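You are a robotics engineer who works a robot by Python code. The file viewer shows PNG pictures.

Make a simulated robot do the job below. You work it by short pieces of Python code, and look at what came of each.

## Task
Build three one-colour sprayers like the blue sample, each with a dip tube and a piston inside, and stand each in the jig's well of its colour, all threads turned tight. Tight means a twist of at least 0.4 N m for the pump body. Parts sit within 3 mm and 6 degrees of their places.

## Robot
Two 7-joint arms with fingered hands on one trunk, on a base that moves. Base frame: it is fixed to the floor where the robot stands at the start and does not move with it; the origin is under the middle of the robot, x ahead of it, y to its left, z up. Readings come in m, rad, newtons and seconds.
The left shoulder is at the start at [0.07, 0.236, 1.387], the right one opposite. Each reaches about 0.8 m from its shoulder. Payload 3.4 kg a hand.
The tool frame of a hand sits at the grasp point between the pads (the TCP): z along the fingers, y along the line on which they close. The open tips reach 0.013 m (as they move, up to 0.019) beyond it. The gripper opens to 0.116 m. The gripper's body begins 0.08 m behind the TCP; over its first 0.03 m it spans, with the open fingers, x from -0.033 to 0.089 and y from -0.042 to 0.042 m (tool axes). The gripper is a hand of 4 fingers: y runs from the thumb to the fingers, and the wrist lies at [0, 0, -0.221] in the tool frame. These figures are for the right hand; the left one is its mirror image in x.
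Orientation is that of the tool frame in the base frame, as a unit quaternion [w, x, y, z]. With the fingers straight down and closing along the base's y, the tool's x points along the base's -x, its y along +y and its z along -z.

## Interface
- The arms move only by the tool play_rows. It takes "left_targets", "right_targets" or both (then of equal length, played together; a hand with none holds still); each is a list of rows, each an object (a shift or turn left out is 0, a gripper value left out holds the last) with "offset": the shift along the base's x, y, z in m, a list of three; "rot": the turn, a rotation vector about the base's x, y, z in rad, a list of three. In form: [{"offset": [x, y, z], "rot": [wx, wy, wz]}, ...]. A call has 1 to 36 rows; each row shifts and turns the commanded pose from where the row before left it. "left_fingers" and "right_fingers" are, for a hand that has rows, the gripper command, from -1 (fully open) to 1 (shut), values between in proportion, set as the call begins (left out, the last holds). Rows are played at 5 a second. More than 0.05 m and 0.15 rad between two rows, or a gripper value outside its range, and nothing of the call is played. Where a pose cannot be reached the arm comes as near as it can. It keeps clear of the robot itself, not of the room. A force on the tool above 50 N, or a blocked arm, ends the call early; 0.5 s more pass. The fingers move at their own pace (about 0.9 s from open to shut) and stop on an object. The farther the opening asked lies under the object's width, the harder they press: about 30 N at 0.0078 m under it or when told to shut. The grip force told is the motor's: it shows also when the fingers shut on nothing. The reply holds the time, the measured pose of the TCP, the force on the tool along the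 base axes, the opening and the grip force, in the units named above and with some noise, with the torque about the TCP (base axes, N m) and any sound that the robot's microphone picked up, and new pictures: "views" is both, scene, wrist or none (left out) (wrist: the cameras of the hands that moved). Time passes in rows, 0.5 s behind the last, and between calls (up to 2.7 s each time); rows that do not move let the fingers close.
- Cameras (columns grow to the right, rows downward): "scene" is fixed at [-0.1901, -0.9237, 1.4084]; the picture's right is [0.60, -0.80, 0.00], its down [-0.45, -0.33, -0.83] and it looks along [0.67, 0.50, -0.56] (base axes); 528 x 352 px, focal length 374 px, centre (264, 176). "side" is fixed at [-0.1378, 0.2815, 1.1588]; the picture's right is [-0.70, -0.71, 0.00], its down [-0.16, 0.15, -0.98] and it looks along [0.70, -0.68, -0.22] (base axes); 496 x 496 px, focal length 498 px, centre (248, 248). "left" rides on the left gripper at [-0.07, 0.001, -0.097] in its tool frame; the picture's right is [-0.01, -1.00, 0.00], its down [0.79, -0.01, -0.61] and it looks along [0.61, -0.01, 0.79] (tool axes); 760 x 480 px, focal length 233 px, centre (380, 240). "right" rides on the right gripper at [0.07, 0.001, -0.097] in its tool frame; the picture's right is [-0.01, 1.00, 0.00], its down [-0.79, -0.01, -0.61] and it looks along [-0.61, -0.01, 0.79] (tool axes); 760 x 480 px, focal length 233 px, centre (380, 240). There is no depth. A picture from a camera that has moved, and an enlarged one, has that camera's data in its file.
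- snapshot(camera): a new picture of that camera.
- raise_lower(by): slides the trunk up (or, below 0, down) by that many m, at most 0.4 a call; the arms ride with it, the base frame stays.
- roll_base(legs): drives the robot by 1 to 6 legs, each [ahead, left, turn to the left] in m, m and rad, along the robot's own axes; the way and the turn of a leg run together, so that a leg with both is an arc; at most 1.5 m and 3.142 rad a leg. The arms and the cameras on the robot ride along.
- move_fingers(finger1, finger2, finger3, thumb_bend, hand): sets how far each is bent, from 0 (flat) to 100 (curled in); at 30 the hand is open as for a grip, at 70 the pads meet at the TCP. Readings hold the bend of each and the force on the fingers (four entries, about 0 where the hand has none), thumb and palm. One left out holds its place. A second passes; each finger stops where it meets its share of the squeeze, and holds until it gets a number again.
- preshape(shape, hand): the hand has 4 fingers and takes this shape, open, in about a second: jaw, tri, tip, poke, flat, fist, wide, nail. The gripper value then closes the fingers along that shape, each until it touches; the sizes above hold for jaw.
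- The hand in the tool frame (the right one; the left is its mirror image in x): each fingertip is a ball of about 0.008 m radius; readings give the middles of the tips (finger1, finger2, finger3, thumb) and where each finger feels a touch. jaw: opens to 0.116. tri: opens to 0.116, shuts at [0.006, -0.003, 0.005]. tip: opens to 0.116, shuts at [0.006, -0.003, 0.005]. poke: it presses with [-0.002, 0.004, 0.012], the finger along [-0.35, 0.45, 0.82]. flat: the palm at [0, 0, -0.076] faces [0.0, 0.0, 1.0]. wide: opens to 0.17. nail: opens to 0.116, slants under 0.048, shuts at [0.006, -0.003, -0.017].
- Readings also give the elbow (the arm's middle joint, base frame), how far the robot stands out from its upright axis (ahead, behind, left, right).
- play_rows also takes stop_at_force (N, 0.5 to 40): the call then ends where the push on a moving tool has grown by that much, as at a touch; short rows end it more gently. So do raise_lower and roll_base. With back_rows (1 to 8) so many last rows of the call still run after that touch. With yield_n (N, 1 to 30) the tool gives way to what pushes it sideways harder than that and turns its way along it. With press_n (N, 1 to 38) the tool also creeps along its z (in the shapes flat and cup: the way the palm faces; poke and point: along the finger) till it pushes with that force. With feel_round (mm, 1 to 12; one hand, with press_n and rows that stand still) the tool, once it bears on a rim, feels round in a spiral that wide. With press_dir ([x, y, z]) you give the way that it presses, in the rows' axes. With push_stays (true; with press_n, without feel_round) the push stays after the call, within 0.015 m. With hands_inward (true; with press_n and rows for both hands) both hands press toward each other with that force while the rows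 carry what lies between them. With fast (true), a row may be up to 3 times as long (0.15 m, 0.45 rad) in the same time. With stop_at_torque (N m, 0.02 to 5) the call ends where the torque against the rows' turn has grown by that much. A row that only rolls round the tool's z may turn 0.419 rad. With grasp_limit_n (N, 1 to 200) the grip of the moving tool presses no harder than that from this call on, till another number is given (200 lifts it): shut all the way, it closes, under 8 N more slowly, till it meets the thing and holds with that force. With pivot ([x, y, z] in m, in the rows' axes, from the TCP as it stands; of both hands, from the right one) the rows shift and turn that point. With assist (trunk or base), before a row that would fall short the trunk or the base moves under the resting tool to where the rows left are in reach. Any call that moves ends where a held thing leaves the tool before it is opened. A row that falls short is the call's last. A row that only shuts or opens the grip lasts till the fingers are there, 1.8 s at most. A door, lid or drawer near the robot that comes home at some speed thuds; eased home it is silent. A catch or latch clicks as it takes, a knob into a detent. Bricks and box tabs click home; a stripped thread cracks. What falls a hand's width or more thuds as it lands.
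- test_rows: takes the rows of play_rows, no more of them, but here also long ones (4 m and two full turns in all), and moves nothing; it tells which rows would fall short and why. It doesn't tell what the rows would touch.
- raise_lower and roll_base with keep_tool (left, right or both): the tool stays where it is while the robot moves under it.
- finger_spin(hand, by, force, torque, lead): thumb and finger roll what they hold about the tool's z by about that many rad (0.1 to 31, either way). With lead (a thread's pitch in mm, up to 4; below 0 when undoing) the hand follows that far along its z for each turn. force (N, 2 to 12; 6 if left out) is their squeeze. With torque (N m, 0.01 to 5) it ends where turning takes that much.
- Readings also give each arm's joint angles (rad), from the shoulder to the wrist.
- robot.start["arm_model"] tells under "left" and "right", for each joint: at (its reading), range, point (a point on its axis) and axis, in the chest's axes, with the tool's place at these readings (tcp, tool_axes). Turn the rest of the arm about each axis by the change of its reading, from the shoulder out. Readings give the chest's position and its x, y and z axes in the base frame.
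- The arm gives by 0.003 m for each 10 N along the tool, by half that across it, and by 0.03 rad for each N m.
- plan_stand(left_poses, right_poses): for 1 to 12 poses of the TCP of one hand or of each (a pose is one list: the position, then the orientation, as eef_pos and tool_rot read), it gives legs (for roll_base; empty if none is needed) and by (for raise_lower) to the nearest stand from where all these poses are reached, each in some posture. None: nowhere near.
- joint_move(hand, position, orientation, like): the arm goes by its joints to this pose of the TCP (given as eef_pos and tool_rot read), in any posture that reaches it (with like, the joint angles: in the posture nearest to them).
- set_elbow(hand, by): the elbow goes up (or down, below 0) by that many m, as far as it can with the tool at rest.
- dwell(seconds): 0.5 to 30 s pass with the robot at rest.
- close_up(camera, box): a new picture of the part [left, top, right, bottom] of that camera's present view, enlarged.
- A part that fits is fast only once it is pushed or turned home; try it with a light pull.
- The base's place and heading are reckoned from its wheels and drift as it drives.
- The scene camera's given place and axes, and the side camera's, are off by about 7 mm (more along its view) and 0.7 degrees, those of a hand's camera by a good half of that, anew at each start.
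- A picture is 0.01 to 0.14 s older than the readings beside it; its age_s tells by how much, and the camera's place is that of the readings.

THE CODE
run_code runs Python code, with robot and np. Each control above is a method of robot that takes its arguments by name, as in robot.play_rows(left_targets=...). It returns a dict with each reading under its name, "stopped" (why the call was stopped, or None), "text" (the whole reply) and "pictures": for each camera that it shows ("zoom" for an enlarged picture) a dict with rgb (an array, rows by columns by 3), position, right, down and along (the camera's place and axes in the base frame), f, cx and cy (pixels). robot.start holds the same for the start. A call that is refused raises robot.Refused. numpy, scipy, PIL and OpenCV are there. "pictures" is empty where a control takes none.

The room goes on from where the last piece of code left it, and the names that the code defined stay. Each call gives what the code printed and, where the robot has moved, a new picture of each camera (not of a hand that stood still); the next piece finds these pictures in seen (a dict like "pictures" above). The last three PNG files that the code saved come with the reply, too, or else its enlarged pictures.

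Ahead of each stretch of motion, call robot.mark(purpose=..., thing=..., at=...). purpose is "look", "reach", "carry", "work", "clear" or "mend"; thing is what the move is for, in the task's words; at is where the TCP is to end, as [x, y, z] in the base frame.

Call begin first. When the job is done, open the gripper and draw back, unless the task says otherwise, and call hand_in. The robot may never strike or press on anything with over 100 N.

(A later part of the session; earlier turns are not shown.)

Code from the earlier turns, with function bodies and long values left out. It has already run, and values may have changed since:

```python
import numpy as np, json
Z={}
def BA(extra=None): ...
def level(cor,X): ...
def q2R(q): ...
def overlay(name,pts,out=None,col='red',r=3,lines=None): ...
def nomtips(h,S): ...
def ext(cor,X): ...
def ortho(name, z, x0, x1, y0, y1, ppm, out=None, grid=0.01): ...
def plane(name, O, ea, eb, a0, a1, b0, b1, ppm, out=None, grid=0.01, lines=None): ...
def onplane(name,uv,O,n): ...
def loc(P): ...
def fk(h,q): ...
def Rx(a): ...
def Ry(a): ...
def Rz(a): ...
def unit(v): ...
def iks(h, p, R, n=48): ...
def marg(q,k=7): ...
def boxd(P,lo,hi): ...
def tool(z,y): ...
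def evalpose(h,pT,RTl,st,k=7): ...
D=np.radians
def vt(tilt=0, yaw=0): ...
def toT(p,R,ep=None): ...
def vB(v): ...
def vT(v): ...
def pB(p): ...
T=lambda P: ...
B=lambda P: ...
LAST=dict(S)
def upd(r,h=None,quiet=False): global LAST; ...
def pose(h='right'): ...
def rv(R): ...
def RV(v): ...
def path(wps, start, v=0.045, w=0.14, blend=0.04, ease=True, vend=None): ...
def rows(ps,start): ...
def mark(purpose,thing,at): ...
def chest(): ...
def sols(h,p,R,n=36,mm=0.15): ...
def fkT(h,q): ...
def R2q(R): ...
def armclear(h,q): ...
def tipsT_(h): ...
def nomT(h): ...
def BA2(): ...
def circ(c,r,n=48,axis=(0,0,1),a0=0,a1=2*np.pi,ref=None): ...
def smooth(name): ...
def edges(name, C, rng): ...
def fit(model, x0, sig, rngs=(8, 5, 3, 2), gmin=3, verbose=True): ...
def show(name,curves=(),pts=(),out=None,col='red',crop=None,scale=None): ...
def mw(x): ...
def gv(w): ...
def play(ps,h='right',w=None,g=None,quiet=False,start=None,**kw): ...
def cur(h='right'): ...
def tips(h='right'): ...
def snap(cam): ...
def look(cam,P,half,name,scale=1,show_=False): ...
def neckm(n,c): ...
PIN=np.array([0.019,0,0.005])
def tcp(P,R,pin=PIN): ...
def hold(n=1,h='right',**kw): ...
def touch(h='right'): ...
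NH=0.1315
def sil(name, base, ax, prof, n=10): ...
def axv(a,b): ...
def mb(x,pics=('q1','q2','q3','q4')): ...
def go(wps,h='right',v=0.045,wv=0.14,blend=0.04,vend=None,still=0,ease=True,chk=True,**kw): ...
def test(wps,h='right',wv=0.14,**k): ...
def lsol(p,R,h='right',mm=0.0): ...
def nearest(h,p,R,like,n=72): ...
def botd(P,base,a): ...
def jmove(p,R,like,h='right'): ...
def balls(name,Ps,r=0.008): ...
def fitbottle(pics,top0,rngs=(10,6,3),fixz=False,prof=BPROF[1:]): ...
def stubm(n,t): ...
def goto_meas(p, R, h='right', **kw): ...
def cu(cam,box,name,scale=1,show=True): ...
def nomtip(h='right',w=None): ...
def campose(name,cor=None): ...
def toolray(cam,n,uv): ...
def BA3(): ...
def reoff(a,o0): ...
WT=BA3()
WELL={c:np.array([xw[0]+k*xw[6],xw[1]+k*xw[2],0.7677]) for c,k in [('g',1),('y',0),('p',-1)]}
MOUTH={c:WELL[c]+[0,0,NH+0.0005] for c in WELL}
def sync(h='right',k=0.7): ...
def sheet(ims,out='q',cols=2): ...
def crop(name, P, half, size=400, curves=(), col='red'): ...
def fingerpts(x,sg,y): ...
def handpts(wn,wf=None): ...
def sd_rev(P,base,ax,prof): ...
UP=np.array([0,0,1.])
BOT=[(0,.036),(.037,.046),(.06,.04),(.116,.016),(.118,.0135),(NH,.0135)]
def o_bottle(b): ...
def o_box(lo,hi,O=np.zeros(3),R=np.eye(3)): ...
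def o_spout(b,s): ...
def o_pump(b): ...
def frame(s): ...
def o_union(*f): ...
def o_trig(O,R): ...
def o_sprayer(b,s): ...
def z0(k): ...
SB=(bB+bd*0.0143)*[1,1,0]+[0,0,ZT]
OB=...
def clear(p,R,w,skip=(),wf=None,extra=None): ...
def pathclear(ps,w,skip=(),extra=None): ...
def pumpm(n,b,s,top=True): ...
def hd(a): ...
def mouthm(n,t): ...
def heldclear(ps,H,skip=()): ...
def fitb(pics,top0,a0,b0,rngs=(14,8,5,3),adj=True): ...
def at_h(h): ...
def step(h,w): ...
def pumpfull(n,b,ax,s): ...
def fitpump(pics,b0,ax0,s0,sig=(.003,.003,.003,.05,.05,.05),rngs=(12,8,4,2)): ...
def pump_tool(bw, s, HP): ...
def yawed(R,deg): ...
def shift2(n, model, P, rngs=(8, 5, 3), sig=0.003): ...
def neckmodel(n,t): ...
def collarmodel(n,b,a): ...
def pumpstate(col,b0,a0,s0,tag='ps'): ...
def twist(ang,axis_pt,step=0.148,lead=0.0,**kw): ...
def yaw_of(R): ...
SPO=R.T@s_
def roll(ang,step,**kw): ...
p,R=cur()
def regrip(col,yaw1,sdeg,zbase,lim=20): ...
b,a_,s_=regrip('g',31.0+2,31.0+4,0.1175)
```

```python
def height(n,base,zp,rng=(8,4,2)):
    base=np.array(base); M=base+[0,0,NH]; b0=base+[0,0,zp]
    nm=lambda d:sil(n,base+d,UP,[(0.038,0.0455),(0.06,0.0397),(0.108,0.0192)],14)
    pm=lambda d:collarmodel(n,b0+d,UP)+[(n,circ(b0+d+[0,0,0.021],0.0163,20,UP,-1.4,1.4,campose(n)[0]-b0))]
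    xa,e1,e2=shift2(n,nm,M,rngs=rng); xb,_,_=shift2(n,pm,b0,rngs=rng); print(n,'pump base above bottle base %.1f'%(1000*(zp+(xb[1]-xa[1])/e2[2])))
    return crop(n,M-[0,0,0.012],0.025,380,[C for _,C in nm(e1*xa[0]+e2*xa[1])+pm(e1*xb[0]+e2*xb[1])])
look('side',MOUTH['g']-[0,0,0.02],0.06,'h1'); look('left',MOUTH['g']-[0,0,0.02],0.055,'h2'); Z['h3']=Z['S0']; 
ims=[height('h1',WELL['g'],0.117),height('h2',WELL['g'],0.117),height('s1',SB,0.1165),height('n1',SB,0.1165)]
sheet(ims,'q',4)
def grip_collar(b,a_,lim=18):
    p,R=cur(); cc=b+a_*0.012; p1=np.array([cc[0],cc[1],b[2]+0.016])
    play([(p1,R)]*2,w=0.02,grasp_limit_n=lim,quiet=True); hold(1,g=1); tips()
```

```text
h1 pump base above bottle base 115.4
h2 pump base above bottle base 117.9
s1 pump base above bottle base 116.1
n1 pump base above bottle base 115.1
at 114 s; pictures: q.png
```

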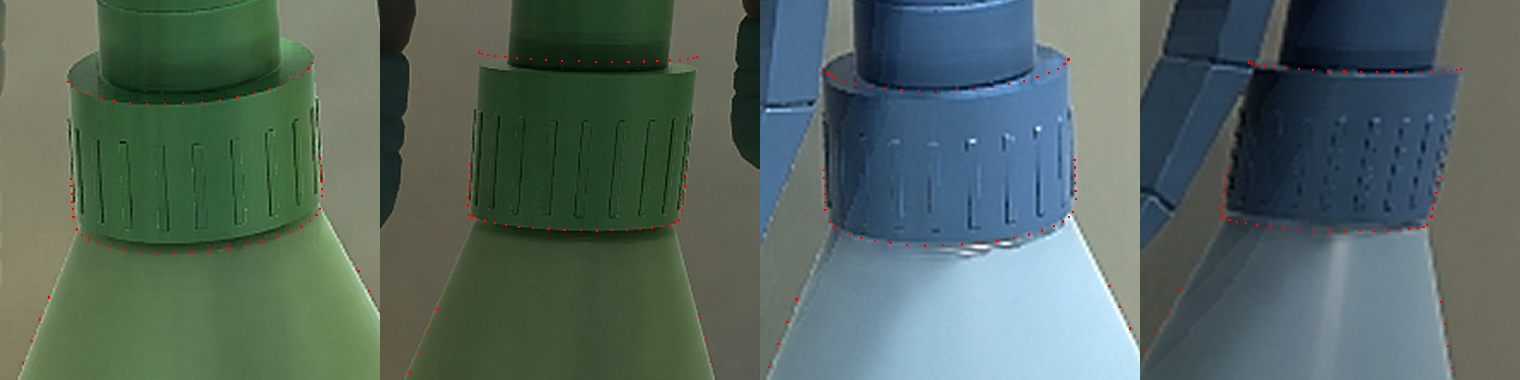

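```python
grip_collar(b,a_); SPO=cur()[1].T@hd(D(38))
r=roll(0.8,0.1,press_n=15,stop_at_torque=0.45); tips()
```

```text
right t=116.5 p [0.5689 0.1256 0.9   ] z [-0.002  0.004 -1.   ] y [-0.545  0.838  0.004] F [-0.4  0.2  1. ] M [ 0.    0.   -0.01] w 0.0081 gf 7.3 
   q [ 0.98  0.43 -1.34  1.77  1.04 -1.63 -0.47] elbow [ 0.576 -0.179  1.119] chest z 1.2573 stopped None
   >> right joints allow a turn about the tool's z of: [3.84, -2.618] | stops so far: 1, the hardest at 55 N
   err mm [-1.1 -0.5 -0.5] rot [ 0.002  0.001 -0.001]
tips [[18.1, 9.5, 6.3], [-18.6, 16.5, 4.8], [-19.6, -14.8, 5.2], [19.2, -10.8, 5.2]] forces [1.5, 0.0, 1.4, 0.1, 0.7, 0.0] bend [68.0, 64.0, 65.0, 67.0]
right t=118.6 p [0.5691 0.1277 0.8963] z [ 0.004  0.    -1.   ] y [0.216 0.976 0.001] F [ 0.2  2.6 13.8] M [-0.01 -0.15  0.03] w 0.0079 gf 17.7 
   q [ 0.87  0.39 -1.23  1.76  0.94 -1.7   0.28] elbow [ 0.565 -0.178  1.092] chest z 1.2562 stopped None
   >> right joints allow a turn about the tool's z of: [3.142, -3.491] | stops so far: 1, the hardest at 55 N
rolled 0.80 rad (mod 2pi), dz -4.2 mm spout -7.623828376970303
tips [[19.3, 3.8, 2.7], [-18.6, 11.8, 3.7], [-19.0, -11.9, 3.3], [19.7, -3.2, 0.6]] forces [18.8, 18.7, 25.1, 0.1, 11.2, 0.0] bend [72.0, 68.0, 68.0, 78.0]
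at 119 s; pictures: scene, right, left, side
```

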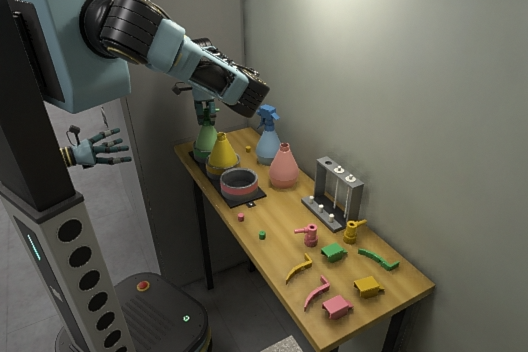

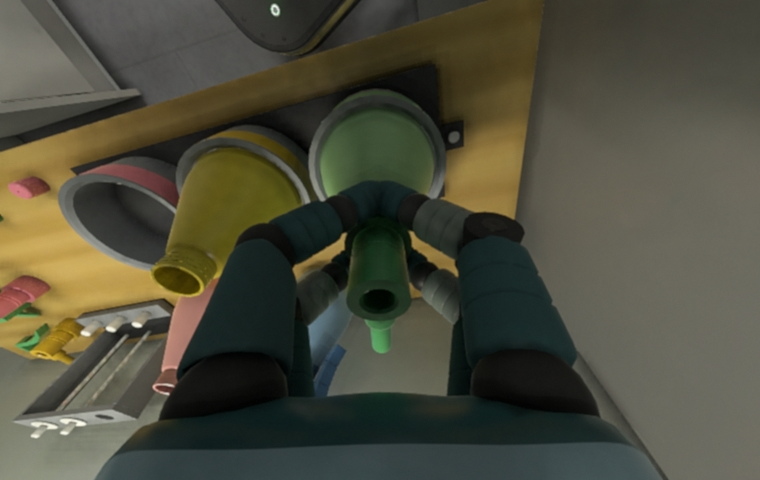

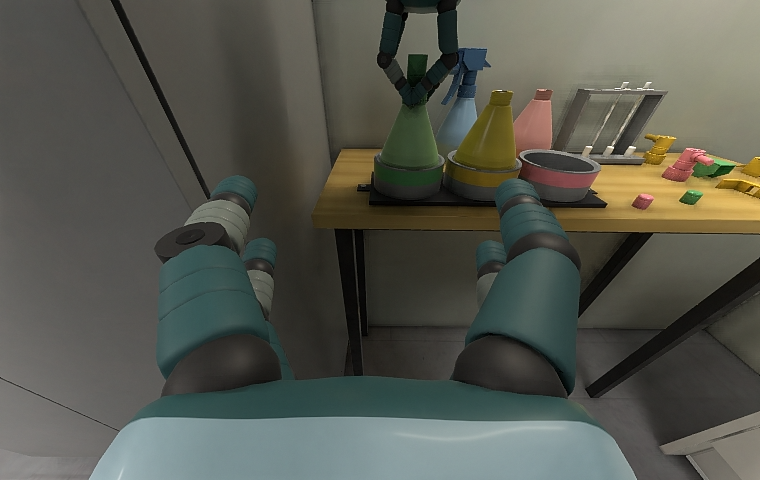

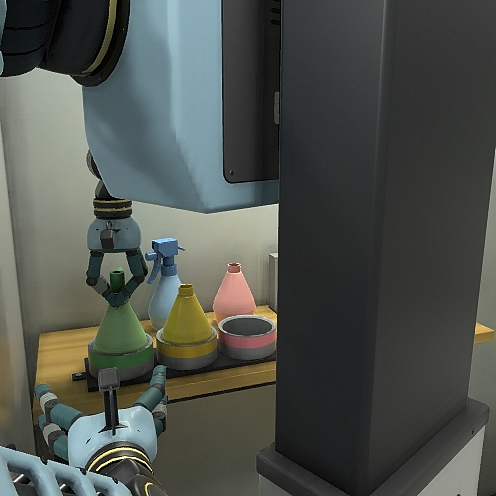

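```python
r=roll(2.7,0.15,press_n=8,stop_at_torque=0.12); tips()
look('side',MOUTH['g']-[0,0,0.01],0.04,'h1',1.5,True)
```

```text
right t=123.5 p [0.5701 0.127  0.8955] z [ 0.003  0.005 -1.   ] y [ 0.227 -0.974 -0.004] F [ 1.3 -0.7  8.8] M [0.01 0.16 0.05] w 0.0078 gf 18.0 
   q [ 0.42  0.11 -0.73  1.76  0.39 -1.99  2.59] elbow [ 0.466 -0.144  1.018] chest z 1.257 stopped None
   >> right joints allow a turn about the tool's z of: [0.524, -6.109] | stops so far: 1, the hardest at 55 N
rolled 2.70 rad (mod 2pi), dz -0.8 mm spout -162.04463786905012
tips [[18.8, 0.0, 1.6], [-18.6, 11.8, 3.7], [-19.4, -10.3, 2.9], [21.0, -4.9, 2.1]] forces [45.8, 17.1, 29.2, 0.1, 0.0, 0.0] bend [74.0, 68.0, 69.0, 69.0]
at 124 s; pictures: scene, right, left, side, h1.png
```

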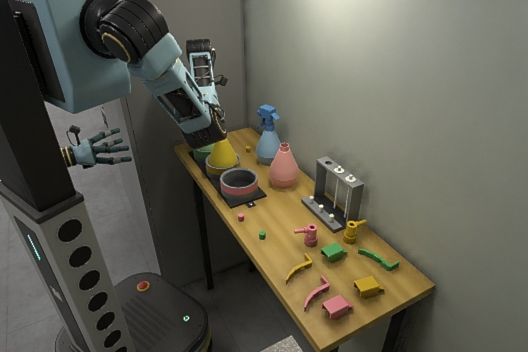

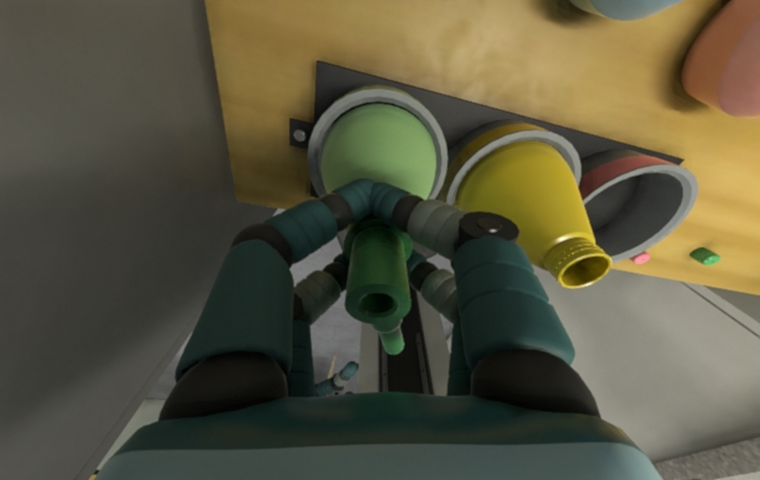

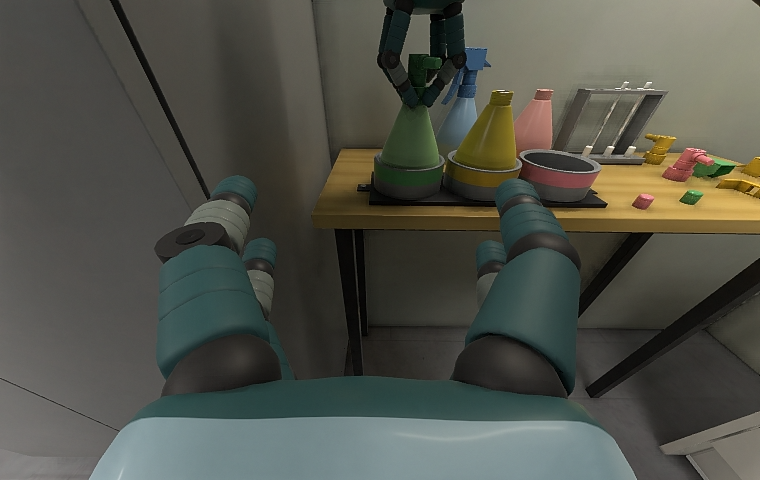

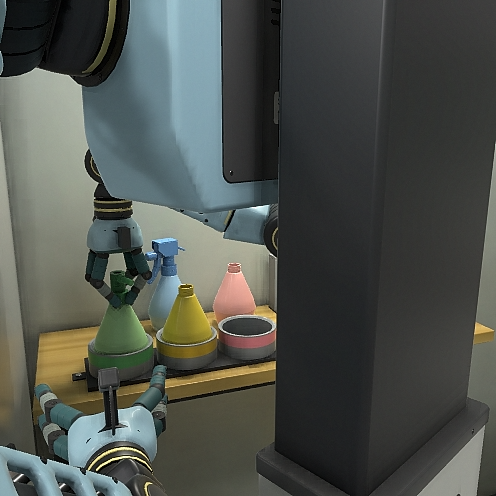

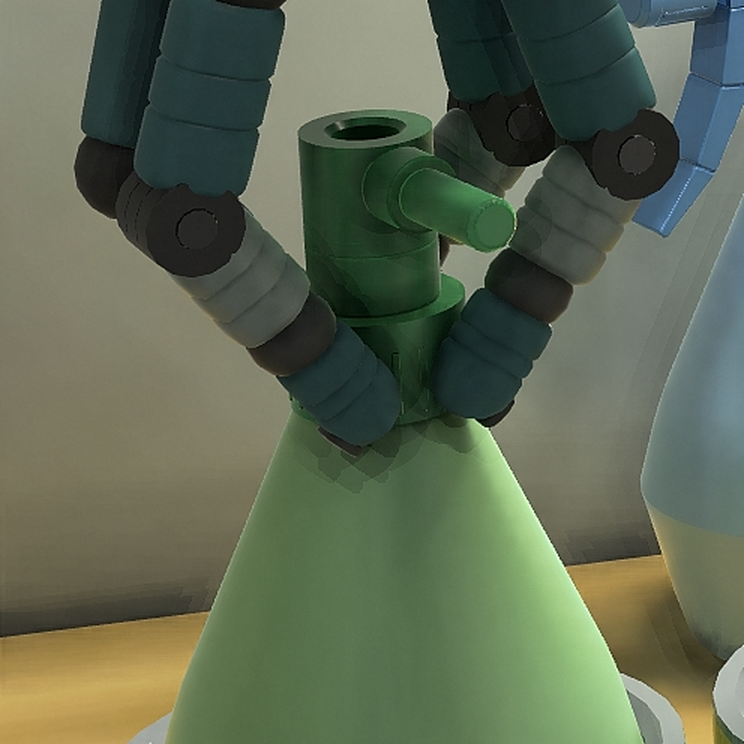

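```python
def leftpts(p,R,wup,wlo):
    H=handpts(wup,wlo); H[:,0]*=-1; return np.c_[p+H[:,:3]@R.T,H[:,3]]
def o_sph(Sx): return lambda P:np.min(np.linalg.norm(P[:,None,:]-Sx[None,:,:3],axis=2)-Sx[None,:,3],axis=1)
def leftgrip(col,phi,back=0.0,zl=0.8235):
    R=Rz(D(phi))@tool([1,0,0],[0,1,0]); c=np.array([WELL[col][0],WELL[col][1],zl+0.019]); return c-R[:,2]*(0.003+back),R
# trigger outline points in sprayer axes (a,l,z), seated
TP2=np.array([(-.005,.0255),(-.005,.0215),(.01,.0255),(.0245,.0255),(.0278,.022),(.0278,0),(.0278,-.006),(.030,-.0235),(.0335,-.033),(.037,-.041),(.0465,-.0545),(.045,-.056),(.0385,-.049),(.032,-.043),(.0225,-.0245)])
TRP=np.array([(a,l,z) for a,z in TP2 for l in(-.008,0,.008)])
def trigpose(col,sdeg,beta,stand,zp=-0.015,ap=0.0248):
    F=frame(hd(D(sdeg))); O=WELL[col]+[0,0,0.1605]; b=D(beta)
    zt=F@np.array([0,np.sin(b),-np.cos(b)]); xt=F@np.array([0,np.cos(b),np.sin(b)]); R=np.array([xt,np.cross(zt,xt),zt]).T
    return tcp(O+F@np.array([ap+stand,-0.002,zp]),R,PIN),R,O+(TRP+[stand,0,0])@F.T
def nozpose(col,sdeg,stand,roll_,pin=PIN):
    s=hd(D(sdeg)); O=WELL[col]+[0,0,0.1605]; R=tool(-s,np.cross(-s,UP))@Rz(D(roll_))   # roll 0: camera on top
    return tcp(O+s*(0.041+stand),R,pin),R
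OB['gbot']=o_union(o_bottle(WELL['g']),o_pump(WELL['g']+[0,0,0.1165]))
for phi in(0,10,20,-10):
    pL,RL_=leftgrip('g',phi); Sx=leftpts(pL,RL_,0.046,0.078); So=leftpts(pL,RL_,0.098,0.098)
    print('phi',phi,{k:round(1000*float((f(So[:,:3])-So[:,3]).min())) for k,f in OB.items() if k in('cab','ybot','wells','table')})
    for sdeg in(-100,-110,-120,-130):
        o=[]
        for beta in(45,55):
            m={}
            for stand in(0.013,0.022,0.032):
                p,R,TW=trigpose('g',sdeg,beta,stand); c=clear(p,R,0.008,('table','rack','pbot','wells','ynoz'),wf=0.0,extra={'left':o_sph(Sx),'spout':o_spout(WELL['g']+[0,0,.1165],hd(D(sdeg)))}); c['trig-left']=float(o_sph(Sx)(TW).min())
                for k,v in c.items(): m[k]=min(m.get(k,9),v)
            o.append((beta,{k:round(1000*v) for k,v in m.items() if v<0.015},'ik %.2f'%evalpose('right',p,R,(0.18,-0.003,D(24),1.256))[0]))
        for rl in(0,):
            p,R=nozpose('g',sdeg,0,rl); c=pathclear([(p,R),(p+hd(D(sdeg))*0.02,R)],0.016,('gbot',),{'left':o_sph(Sx)}); o.append(('noz',c,'ik %.2f'%evalpose('right',p,R,(0.18,-0.003,D(24),1.256))[0]))
        print('  s',sdeg,*o)
```

```text
phi 0 {'cab': 92, 'table': 37, 'ybot': 7, 'wells': 3}
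  s -100 (45, {'gbot': -1, 'left': 0, 'spout': -3, 'trig-left': 9}, 'ik 0.28') (55, {'gbot': 0, 'left': -13, 'spout': -2, 'trig-left': 9}, 'ik 0.38') ('noz', {'ybot': -9, 'left': 11}, 'ik 0.68')
  s -110 (45, {'gbot': -1, 'left': -1, 'spout': -3, 'trig-left': 3}, 'ik 0.23') (55, {'gbot': 0, 'left': -16, 'spout': -2, 'trig-left': 3}, 'ik 0.22') ('noz', {'ybot': -9, 'left': 10}, 'ik 0.60')
  s -120 (45, {'gbot': -1, 'left': 2, 'spout': -3, 'trig-left': 1}, 'ik 0.18') (55, {'gbot': 0, 'left': -15, 'spout': -2, 'trig-left': 1}, 'ik 0.07') ('noz', {'ybot': -9, 'left': 10}, 'ik 0.56')
  s -130 (45, {'gbot': -1, 'left': -5, 'spout': -3, 'trig-left': 1}, 'ik 0.17') (55, {'cab': 15, 'gbot': 0, 'left': -16, 'spout': -2, 'trig-left': 1}, 'ik 0.04') ('noz', {'ybot': 3, 'left': 4}, 'ik 0.55')
phi 10 {'cab': 94, 'table': 36, 'ybot': 5, 'wells': 2}
  s -100 (45, {'gbot': -1, 'left': -1, 'spout': -3, 'trig-left': 3}, 'ik 0.28') (55, {'gbot': 0, 'left': -16, 'spout': -2, 'trig-left': 3}, 'ik 0.38') ('noz', {'ybot': -9, 'left': 10}, 'ik 0.68')
  s -110 (45, {'gbot': -1, 'left': 2, 'spout': -3, 'trig-left': 1}, 'ik 0.23') (55, {'gbot': 0, 'left': -15, 'spout': -2, 'trig-left': 1}, 'ik 0.22') ('noz', {'ybot': -9, 'left': 10}, 'ik 0.60')
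  s -120 (45, {'gbot': -1, 'left': -5, 'spout': -3, 'trig-left': 1}, 'ik 0.18') (55, {'gbot': 0, 'left': -16, 'spout': -2, 'trig-left': 1}, 'ik 0.07') ('noz', {'ybot': -9, 'left': 4}, 'ik 0.56')
  s -130 (45, {'gbot': -1, 'left': -15, 'spout': -3, 'trig-left': 2}, 'ik 0.17') (55, {'cab': 15, 'gbot': 0, 'left': -22, 'spout': -2, 'trig-left': 2}, 'ik 0.04') ('noz', {'ybot': 3, 'left': 4}, 'ik 0.55')
phi 20 {'cab': 97, 'table': 34, 'ybot': -2, 'wells': 1}
  s -100 (45, {'gbot': -1, 'left': 2, 'spout': -3, 'trig-left': 1}, 'ik 0.28') (55, {'gbot': 0, 'left': -15, 'spout': -2, 'trig-left': 1}, 'ik 0.38') ('noz', {'ybot': -9, 'left': 10}, 'ik 0.68')
  s -110 (45, {'gbot': -1, 'left': -5, 'spout': -3, 'trig-left': 1}, 'ik 0.23') (55, {'gbot': 0, 'left': -16, 'spout': -2, 'trig-left': 1}, 'ik 0.22') ('noz', {'ybot': -9, 'left': 4}, 'ik 0.60')
  s -120 (45, {'gbot': -1, 'left': -15, 'spout': -3, 'trig-left': 2}, 'ik 0.18') (55, {'gbot': 0, 'left': -22, 'spout': -2, 'trig-left': 2}, 'ik 0.07') ('noz', {'ybot': -9, 'left': 4}, 'ik 0.56')
  s -130 (45, {'gbot': -1, 'left': -21, 'spout': -3, 'trig-left': 1}, 'ik 0.17') (55, {'cab': 15, 'gbot': 0, 'left': -15, 'spout': -2, 'trig-left': 1}, 'ik 0.04') ('noz', {'ybot': 3, 'left': -9}, 'ik 0.55')
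phi -10 {'cab': 74, 'table': 36, 'ybot': 7, 'wells': 3}
  s -100 (45, {'gbot': -1, 'left': 9, 'spout': -3, 'trig-left': 14}, 'ik 0.28') (55, {'gbot': 0, 'left': -4, 'spout': -2, 'trig-left': 14}, 'ik 0.38') ('noz', {'ybot': -9, 'left': 12}, 'ik 0.68')
  s -110 (45, {'gbot': -1, 'left': 0, 'spout': -3, 'trig-left': 9}, 'ik 0.23') (55, {'gbot': 0, 'left': -13, 'spout': -2, 'trig-left': 9}, 'ik 0.22') ('noz', {'ybot': -9, 'left': 11}, 'ik 0.60')
  s -120 (45, {'gbot': -1, 'left': -1, 'spout': -3, 'trig-left': 3}, 'ik 0.18') (55, {'gbot': 0, 'left': -16, 'spout': -2, 'trig-left': 3}, 'ik 0.07') ('noz', {'ybot': -9, 'left': 10}, 'ik 0.56')
  s -130 (45, {'gbot': -1, 'left': 2, 'spout': -3, 'trig-left': 1}, 'ik 0.17') (55, {'cab': 15, 'gbot': 0, 'left': -15, 'spout': -2, 'trig-left': 1}, 'ik 0.04') ('noz', {'ybot': 3, 'left': 10}, 'ik 0.55')
at 124 s; pictures: none, as the robot has not moved
```

```python
print(WT)
cu('scene',[0,0,528,352],'A0',2); cu('side',[0,0,496,496],'A1',2); cu('left',[0,0,760,480],'A2',1.5)
```

```text
{'gnoz': array([ 0.5345, -0.3058,  0.7787]), 'pnoz': array([ 0.5187, -0.2175,  0.7786]), 'ppump': array([ 0.6304, -0.3808,  0.8125]), 'ypump': array([ 0.7195, -0.42  ,  0.813 ]), 'gbot': array([ 0.6245, -0.2705,  0.8919]), 'jigFR': array([ 0.513 , -0.1618,  0.7676]), 'jigFL': array([0.5136, 0.186 , 0.7678]), 't1': array([ 0.7595, -0.2628,  0.9027]), 't2': array([ 0.7594, -0.3077,  0.9027]), 't3': array([ 0.7595, -0.3524,  0.9026]), 'bFN': array([0.7117, 0.0308, 0.9492]), 'bFF': array([0.7387, 0.0391, 0.9497]), 'bBN': array([ 0.7245, -0.0103,  0.9493]), 'bBF': array([ 0.7515, -0.0018,  0.9498]), 'ysFL': array([ 0.6243, -0.5453,  0.7902]), 'ysFR': array([ 0.6192, -0.5722,  0.7914]), 'ysBL': array([ 0.6664, -0.5525,  0.79  ]), 'ysBR': array([ 0.6612, -0.5803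,  0.7912]), 'psFL': array([ 0.5331, -0.5572,  0.7902]), 'psFR': array([ 0.5325, -0.5849,  0.7907]), 'psBL': array([ 0.576 , -0.5575,  0.79  ]), 'psBR': array([ 0.5753, -0.5859,  0.7908]), 'gsFL': array([ 0.6209, -0.4334,  0.7904]), 'gsFR': array([ 0.6205, -0.461 ,  0.7909]), 'gsBL': array([ 0.6636, -0.4331,  0.7899]), 'gsBR': array([ 0.6632, -0.4613,  0.7907]), 'pi3': array([ 0.7121, -0.3526,  0.794 ]), 'pi2': array([ 0.7122, -0.3076,  0.794 ]), 'pi1': array([ 0.7125, -0.2628,  0.7942]), 'gpump': array([0.7548, 0.1018, 0.8126]), 'ybot': array([0.7214, 0.1928, 0.8921]), 'pbot': array([ 0.7082, -0.1249,  0.8919]), 'tabFL': array([0.4878, 0.2653, 0.7604]), 'ynoz': array([0.7   , 0.0964, 0.7792])}
at 124 s; pictures: A0.png, A1.png, A2.png
```

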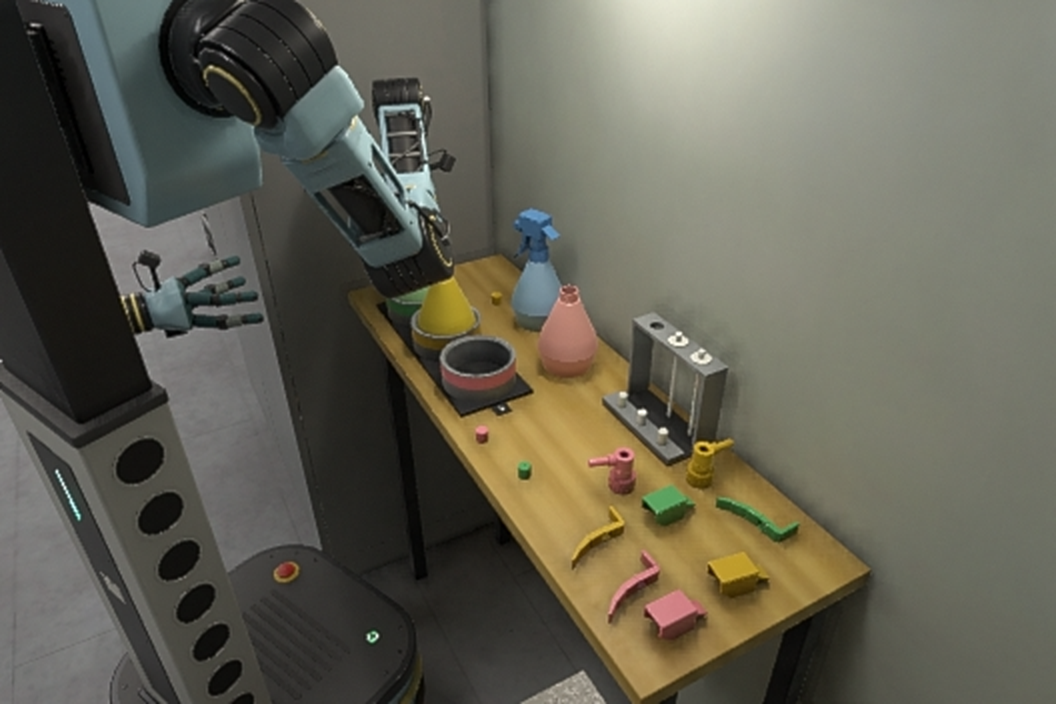

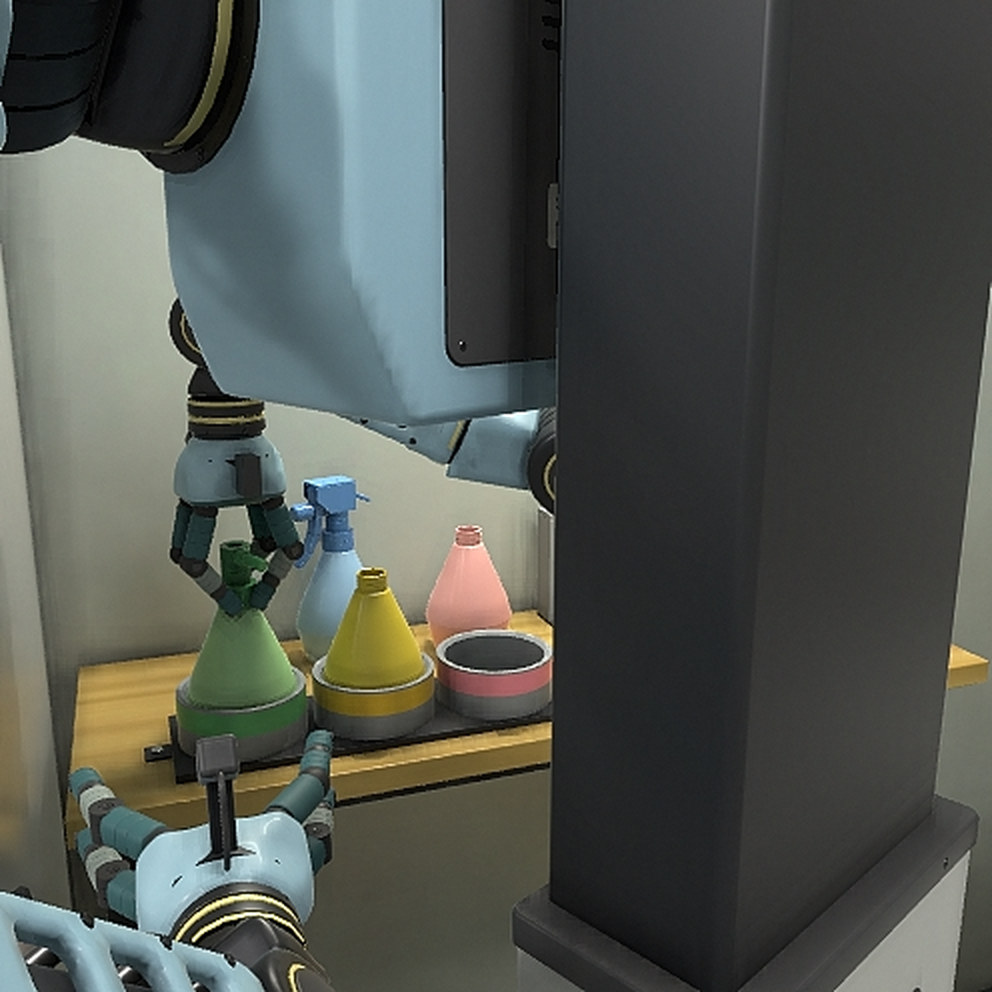

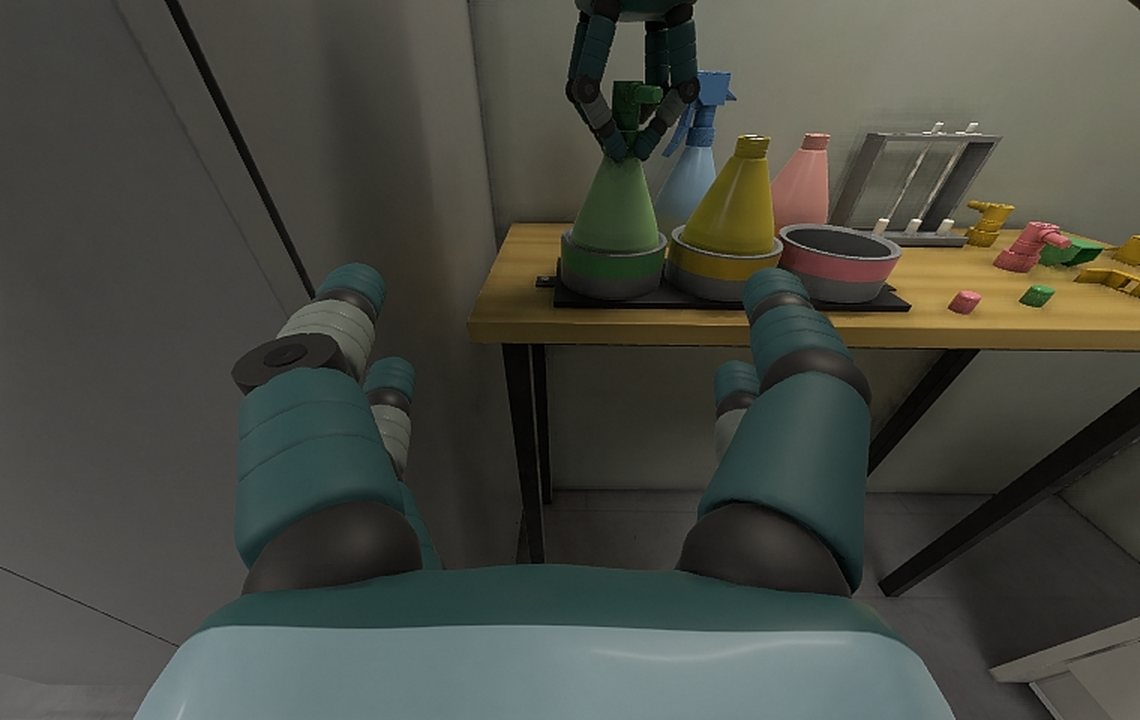

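```python
tips(); touch(); print(pose('left')); print({k:v for k,v in LAST.items() if k.startswith('left')})
print(BOT)
G=WELL['g']
def nozpose2(col,sdeg,stand,th,roll_=0,an=0.041):
    s=hd(D(sdeg)); O=WELL[col]+[0,0,0.1605]; t=D(th); n=-s; u=RV(s*D(roll_))@UP
    zt=np.cos(t)*n-np.sin(t)*u; xt=np.sin(t)*n+np.cos(t)*u; R=np.array([xt,np.cross(zt,xt),zt]).T
    return tcp(O+s*(an+stand),R,PIN),R
st=(0.18,-0.003,D(24),1.256)
for s in(-90,-100,-110,-120):
  for th in(30,45,60):
    for ro in (0,):
        pl,Rl=leftgrip('g',-10); LP=leftpts(pl,Rl,0.05,0.082); ex={'left':o_sph(LP),'trig':o_trig(G+[0,0,.1605],frame(hd(D(s))))}
        ps=[nozpose2('g',s,d,th,ro) for d in(0.018,0.01,0)]
        cs=[clear(p,R,0.016,('gbot',),0.0,extra=ex) for p,R in ps]; m={k:round(1000*min(c[k] for c in cs)) for k in cs[0]}
        sc=evalpose('right',*ps[0],st)
        print(s,th,ro,{k:v for k,v in m.items() if v<30},'ik %.2f'%sc[0],None if sc[1] is None else np.round(sc[1],2))
look('right',G+[0,0,0.14],0.06,'r0',show_=True)
```

```text
tips [[18.8, 0.0, 1.6], [-18.6, 11.8, 3.7], [-19.4, -10.3, 2.9], [21.0, -4.9, 2.1]] forces [45.8, 17.1, 29.2, 0.1, 0.0, 0.0] bend [74.0, 68.0, 69.0, 69.0]
{'right_touch': [[0.0161, -0.0005, -0.0002], [-0.014, 0.0099, 0.0015], [-0.0157, -0.0078, 0.0027], None]}
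(array([0.307 , 0.1734, 0.8594]), array([[-0.0008,  0.005 ,  1.    ],
       [-0.0031,  1.    , -0.005 ],
       [-1.    , -0.0031, -0.0008]]))
{'left_eef_pos': [0.3497, 0.0307, 0.8594], 'left_tool_rot': [0.691, 0.147, 0.692, -0.149], 'left_wrist_force': [-0.3, 0.2, 0.3], 'left_ft_torque': [-0.01, -0.02, 0.02], 'left_gripper_width': 0.1157, 'left_finger_force': 0.1, 'left_shape': 'jaw', 'left_bend': [30.0, 30.0, 30.0, 30.0], 'left_finger forces': [0.0, 0.1, 0.1, 0.0, 0.1, 0.0], 'left_fingertips': [[-0.0189, 0.0662, 0.0045], [0.0185, 0.066, 0.0048], [0.0186, -0.0656, 0.0053], [-0.0198, -0.0653, 0.0047]], 'left_joint angles': [-0.822, 0.675, -0.794, 1.785, 0.641, 1.019, 0.935], 'left_elbow': [0.0834, 0.3125, 1.0855], 'left_mean force': [-0.04, 0.21, 0.04]}
[(0, 0.036), (0.037, 0.046), (0.06, 0.04), (0.116, 0.016), (0.118, 0.0135), (0.1315, 0.0135)]
-90 30 0 {'ybot': 9, 'left': 26, 'trig': 6} ik 0.39 [ 1.25  1.24 -2.07  2.12  0.31  0.09  2.21]
-90 45 0 {'ybot': 7, 'trig': 6} ik 0.29 [ 1.57  1.17 -2.26  2.22  1.05 -0.26  1.65]
-90 60 0 {'ybot': 7, 'trig': 6} ik 0.27 [ 1.71  1.03 -2.24  2.25  1.15 -0.58  1.76]
-100 30 0 {'ybot': 0, 'left': 23, 'trig': 6} ik 0.27 [ 1.29  1.23 -2.21  2.24  2.25  0.26  0.32]
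-100 45 0 {'ybot': 4, 'trig': 6} ik 0.17 [ 1.6   1.14 -2.35  2.34  0.27 -0.39  2.53]
-100 60 0 {'ybot': 7, 'trig': 6} ik 0.17 [ 1.72  1.   -2.29  2.34  0.84 -0.64  2.23]
-110 30 0 {'ybot': -1, 'left': 20, 'trig': 6} ik 0.18 [ 1.37  1.12 -2.38  2.33  2.39  0.62  0.27]
-110 45 0 {'ybot': 7, 'left': 27, 'trig': 6} ik 0.09 [ 1.14  1.19 -1.94  2.42  0.16 -0.66  2.6 ]
-110 60 0 {'ybot': 14, 'trig': 6} ik 0.10 [ 1.72  0.92 -2.31  2.41  0.62 -0.77  2.64]
-120 30 0 {'ybot': 6, 'left': 18, 'trig': 6} ik 0.13 [ 1.11  1.06 -2.19  2.39  2.5   0.89  0.15]
-120 45 0 {'ybot': 17, 'left': 25, 'trig': 6} ik 0.04 [ 0.78  1.11 -1.65  2.47  0.02 -0.93  2.7 ]
-120 60 0 {'ybot': 25, 'trig': 6} ik 0.07 [ 1.7   0.8  -2.31  2.45 -2.63  0.93 -0.15]
at 124 s; pictures: r0.png
```

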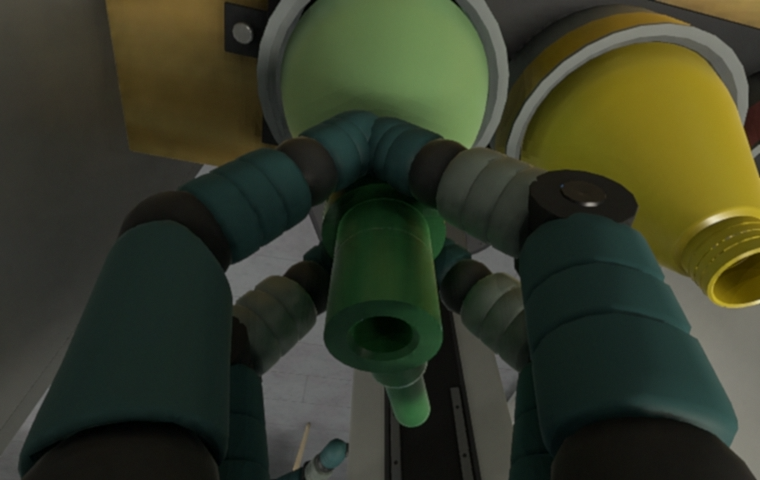

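```python
def lclear(ps,wup,wlo,skip=(),extra=None):
    m={}
    for p,R in ps:
        L=leftpts(p,R,wup,wlo)
        for k,f in {**OB,**(extra or {})}.items():
            if k not in skip: m[k]=min(m.get(k,9),float((f(L[:,:3])-L[:,3]).min()))
    return {k:round(1000*v) for k,v in m.items() if v<0.03}
def rightpts(p,R,w,wf=None):
    H=handpts(w,wf); return np.c_[p+H[:,:3]@R.T,H[:,3]]
pl,Rl=leftgrip('g',-10,0,0.826); pa,_=leftgrip('g',-10,0.09,0.828)
ps=path([(pa,Rl),(pl,Rl)],pose('left'),v=0.04)
RP=rightpts(*pose(),0.02)
print(len(ps),lclear(ps,0.1,0.1,extra={'right':o_sph(RP)}))
print(robot.test_rows(left_targets=rows(ps,pose('left')))['text'])
cl=lclear(ps,0.1,0.1,extra={'right':o_sph(RP)})
if min(cl.values())>=4:
    mark('reach','green bottle',pl)
    go([(pa,Rl),(pl,Rl)],h='left',v=0.04,w=0.1); sync('left'); upd(robot.dwell(seconds=0.5),'right') if False else None
    print('right F',LAST['right_wrist_force'])
    look('left',G+[0,0,0.08],0.08,'l0',show_=True); look('side',G+[0,0,0.08],0.08,'s0',show_=True)
```

```text
10 {'ybot': 7, 'gbot': 9, 'wells': 6, 'right': 26}
every row is in reach
left fingertips at the last pose, as now bent (base frame): [[0.61, -0.066, 0.865], [0.61, -0.066, 0.827], [0.537, -0.175, 0.826], [0.537, -0.175, 0.864]]
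left t=126.0 p [0.5687 0.1272 0.8445] z [ 0.986 -0.169  0.002] y [0.169 0.986 0.002] F [-0.2 -1.4  0. ] M [-0.    0.01  0.  ] w 0.0999 gf 0.2 
   q [-0.16  0.26 -0.85  1.48  0.66  0.48  1.  ] elbow [0.109 0.276 0.985] chest z 1.2569 stopped None
   >> left joints allow a turn about the tool's z of: [3.665, -2.269] | stops so far: 1, the hardest at 55 N
   err mm [ 0.7 -0.2 -0.5] rot [ 0.002 -0.003  0.005]
right F [0.9, 0.4, 7.4]
at 126 s; pictures: scene, left, side, l0.png, s0.png
```

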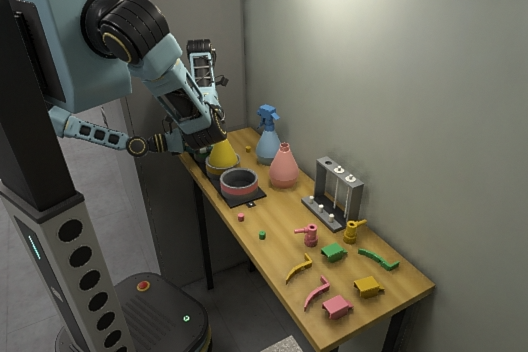

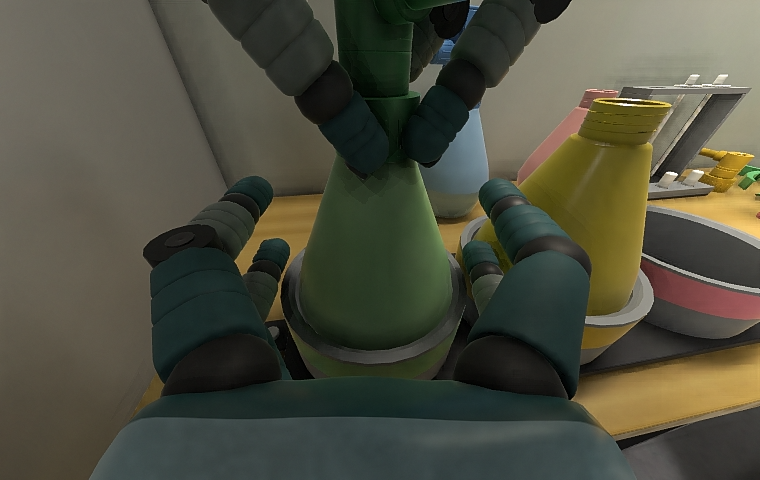

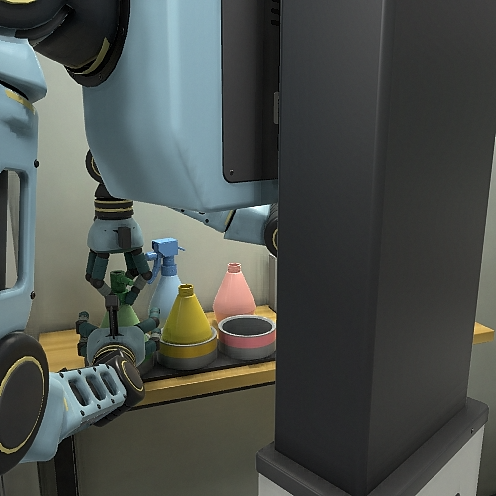

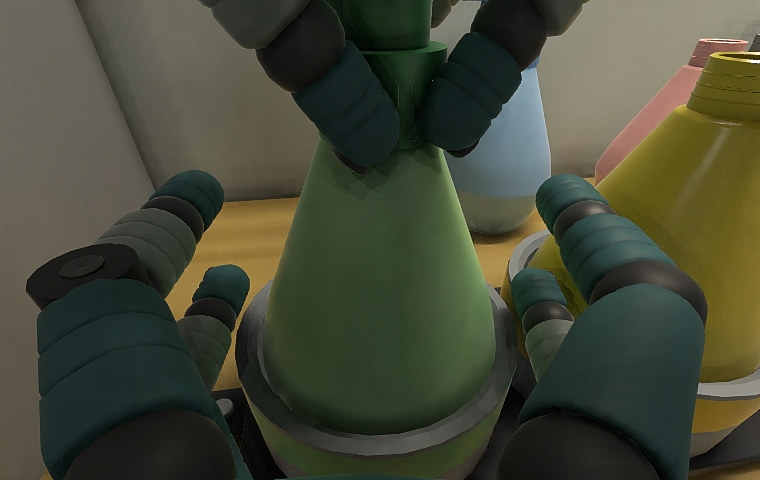

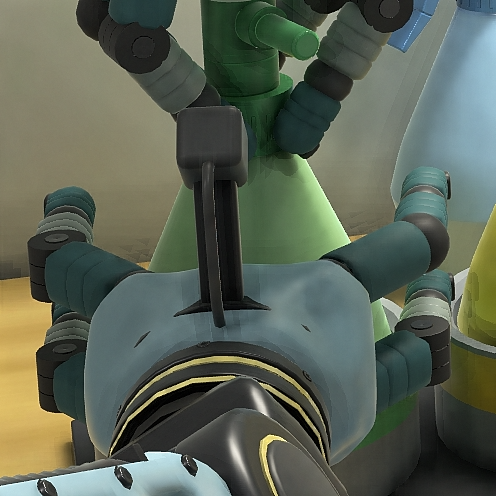

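```python
mark('work','green bottle',pl)
hold(1,'left',g=1,grasp_limit_n=24); tips('left'); touch('left'); print('right F',LAST['right_wrist_force'],LAST['right_ft_torque'])
```

```text
left t=128.6 p [0.5684 0.1251 0.8449] z [ 0.985 -0.17   0.002] y [0.17  0.985 0.004] F [ 0.9 -1.5  3.2] M [0.05 0.11 0.07] w 0.0537 gf 24.1 
   q [-0.17  0.26 -0.85  1.48  0.66  0.47  1.  ] elbow [0.109 0.276 0.985] chest z 1.2569 stopped None
   >> left joints allow a turn about the tool's z of: [3.665, -2.269] | stops so far: 1, the hardest at 55 N
   err mm [-0.1 -2.2  0.2] rot [ 0.003 -0.002  0.002]
tips [[-18.6, 30.7, 4.9], [18.6, 44.5, 5.1], [19.7, -44.3, 5.1], [-19.2, -28.6, 4.0]] forces [13.6, 16.2, 14.8, 0.1, 16.1, 0.0] bend [55.0, 44.0, 45.0, 55.0]
{'left_touch': [[-0.0164, 0.0251, 0.0028], [0.0197, 0.0408, 0.0055], [0.0193, -0.0401, 0.0027], [-0.0168, -0.0243, 0.003]]}
right F [1.4, 1.4, 8.7] [0.05, 0.15, 0.02]
at 129 s; pictures: scene, left, side
```

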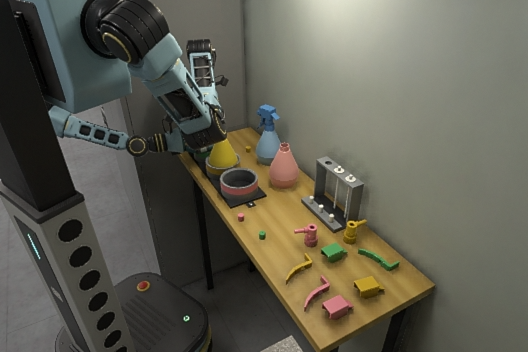

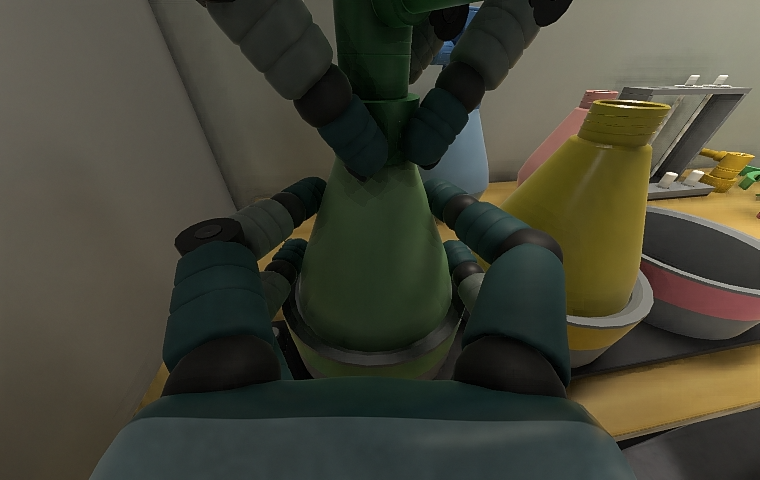

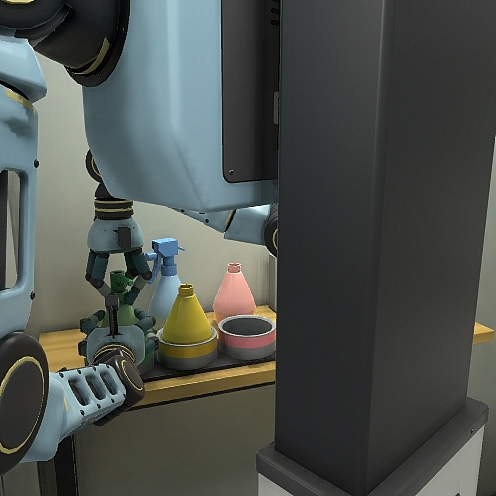

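```python
mark('work','green pump body',pose()[0])
r=twist(-0.45,G,step=0.03,lead=0.003,stop_at_torque=0.45); tips(); tips('left'); print('left M',vT(LAST['left_ft_torque']),'F',vT(LAST['left_wrist_force']))
```

```text
right t=133.2 p [0.5704 0.1269 0.8954] z [-0.004  0.001 -1.   ] y [-0.002 -1.    -0.001] F [-0.3  0.2  1.5] M [0.   0.07 0.3 ] w 0.0077 gf 18.2 
   q [ 0.39  0.06 -0.68  1.76  0.32 -2.01  2.76] elbow [ 0.454 -0.138  1.01 ] chest z 1.2565 stopped stopped in row 10 (right hand): the torque grew by the amount asked; the commanded pose is now the measured one
   >> right joints allow a turn about the tool's z of: [0.175, -6.283] | stops so far: 1, the hardest at 55 N | stopped in row 10 (right hand): the torque grew by the amount asked; the commanded pose is now the measured one
turned -0.23 rad, dz 0.1 mm
tips [[19.2, -0.6, 0.0], [-18.8, 11.7, 3.4], [-19.4, -9.7, 2.4], [20.0, -7.2, 2.7]] forces [55.8, 15.2, 40.7, 0.0, 0.0, 0.0] bend [75.0, 68.0, 69.0, 69.0]
tips [[-19.3, 29.6, 5.3], [18.6, 44.5, 5.1], [19.7, -44.3, 5.1], [-17.7, -27.5, 3.9]] forces [20.0, 20.9, 18.6, 0.1, 21.7, 0.1] bend [55.0, 44.0, 46.0, 55.0]
left M [ 0.0712  0.0862 -0.27  ] F [-0.6296 -0.06    2.7   ]
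at 133 s; pictures: scene, right, left, side
```

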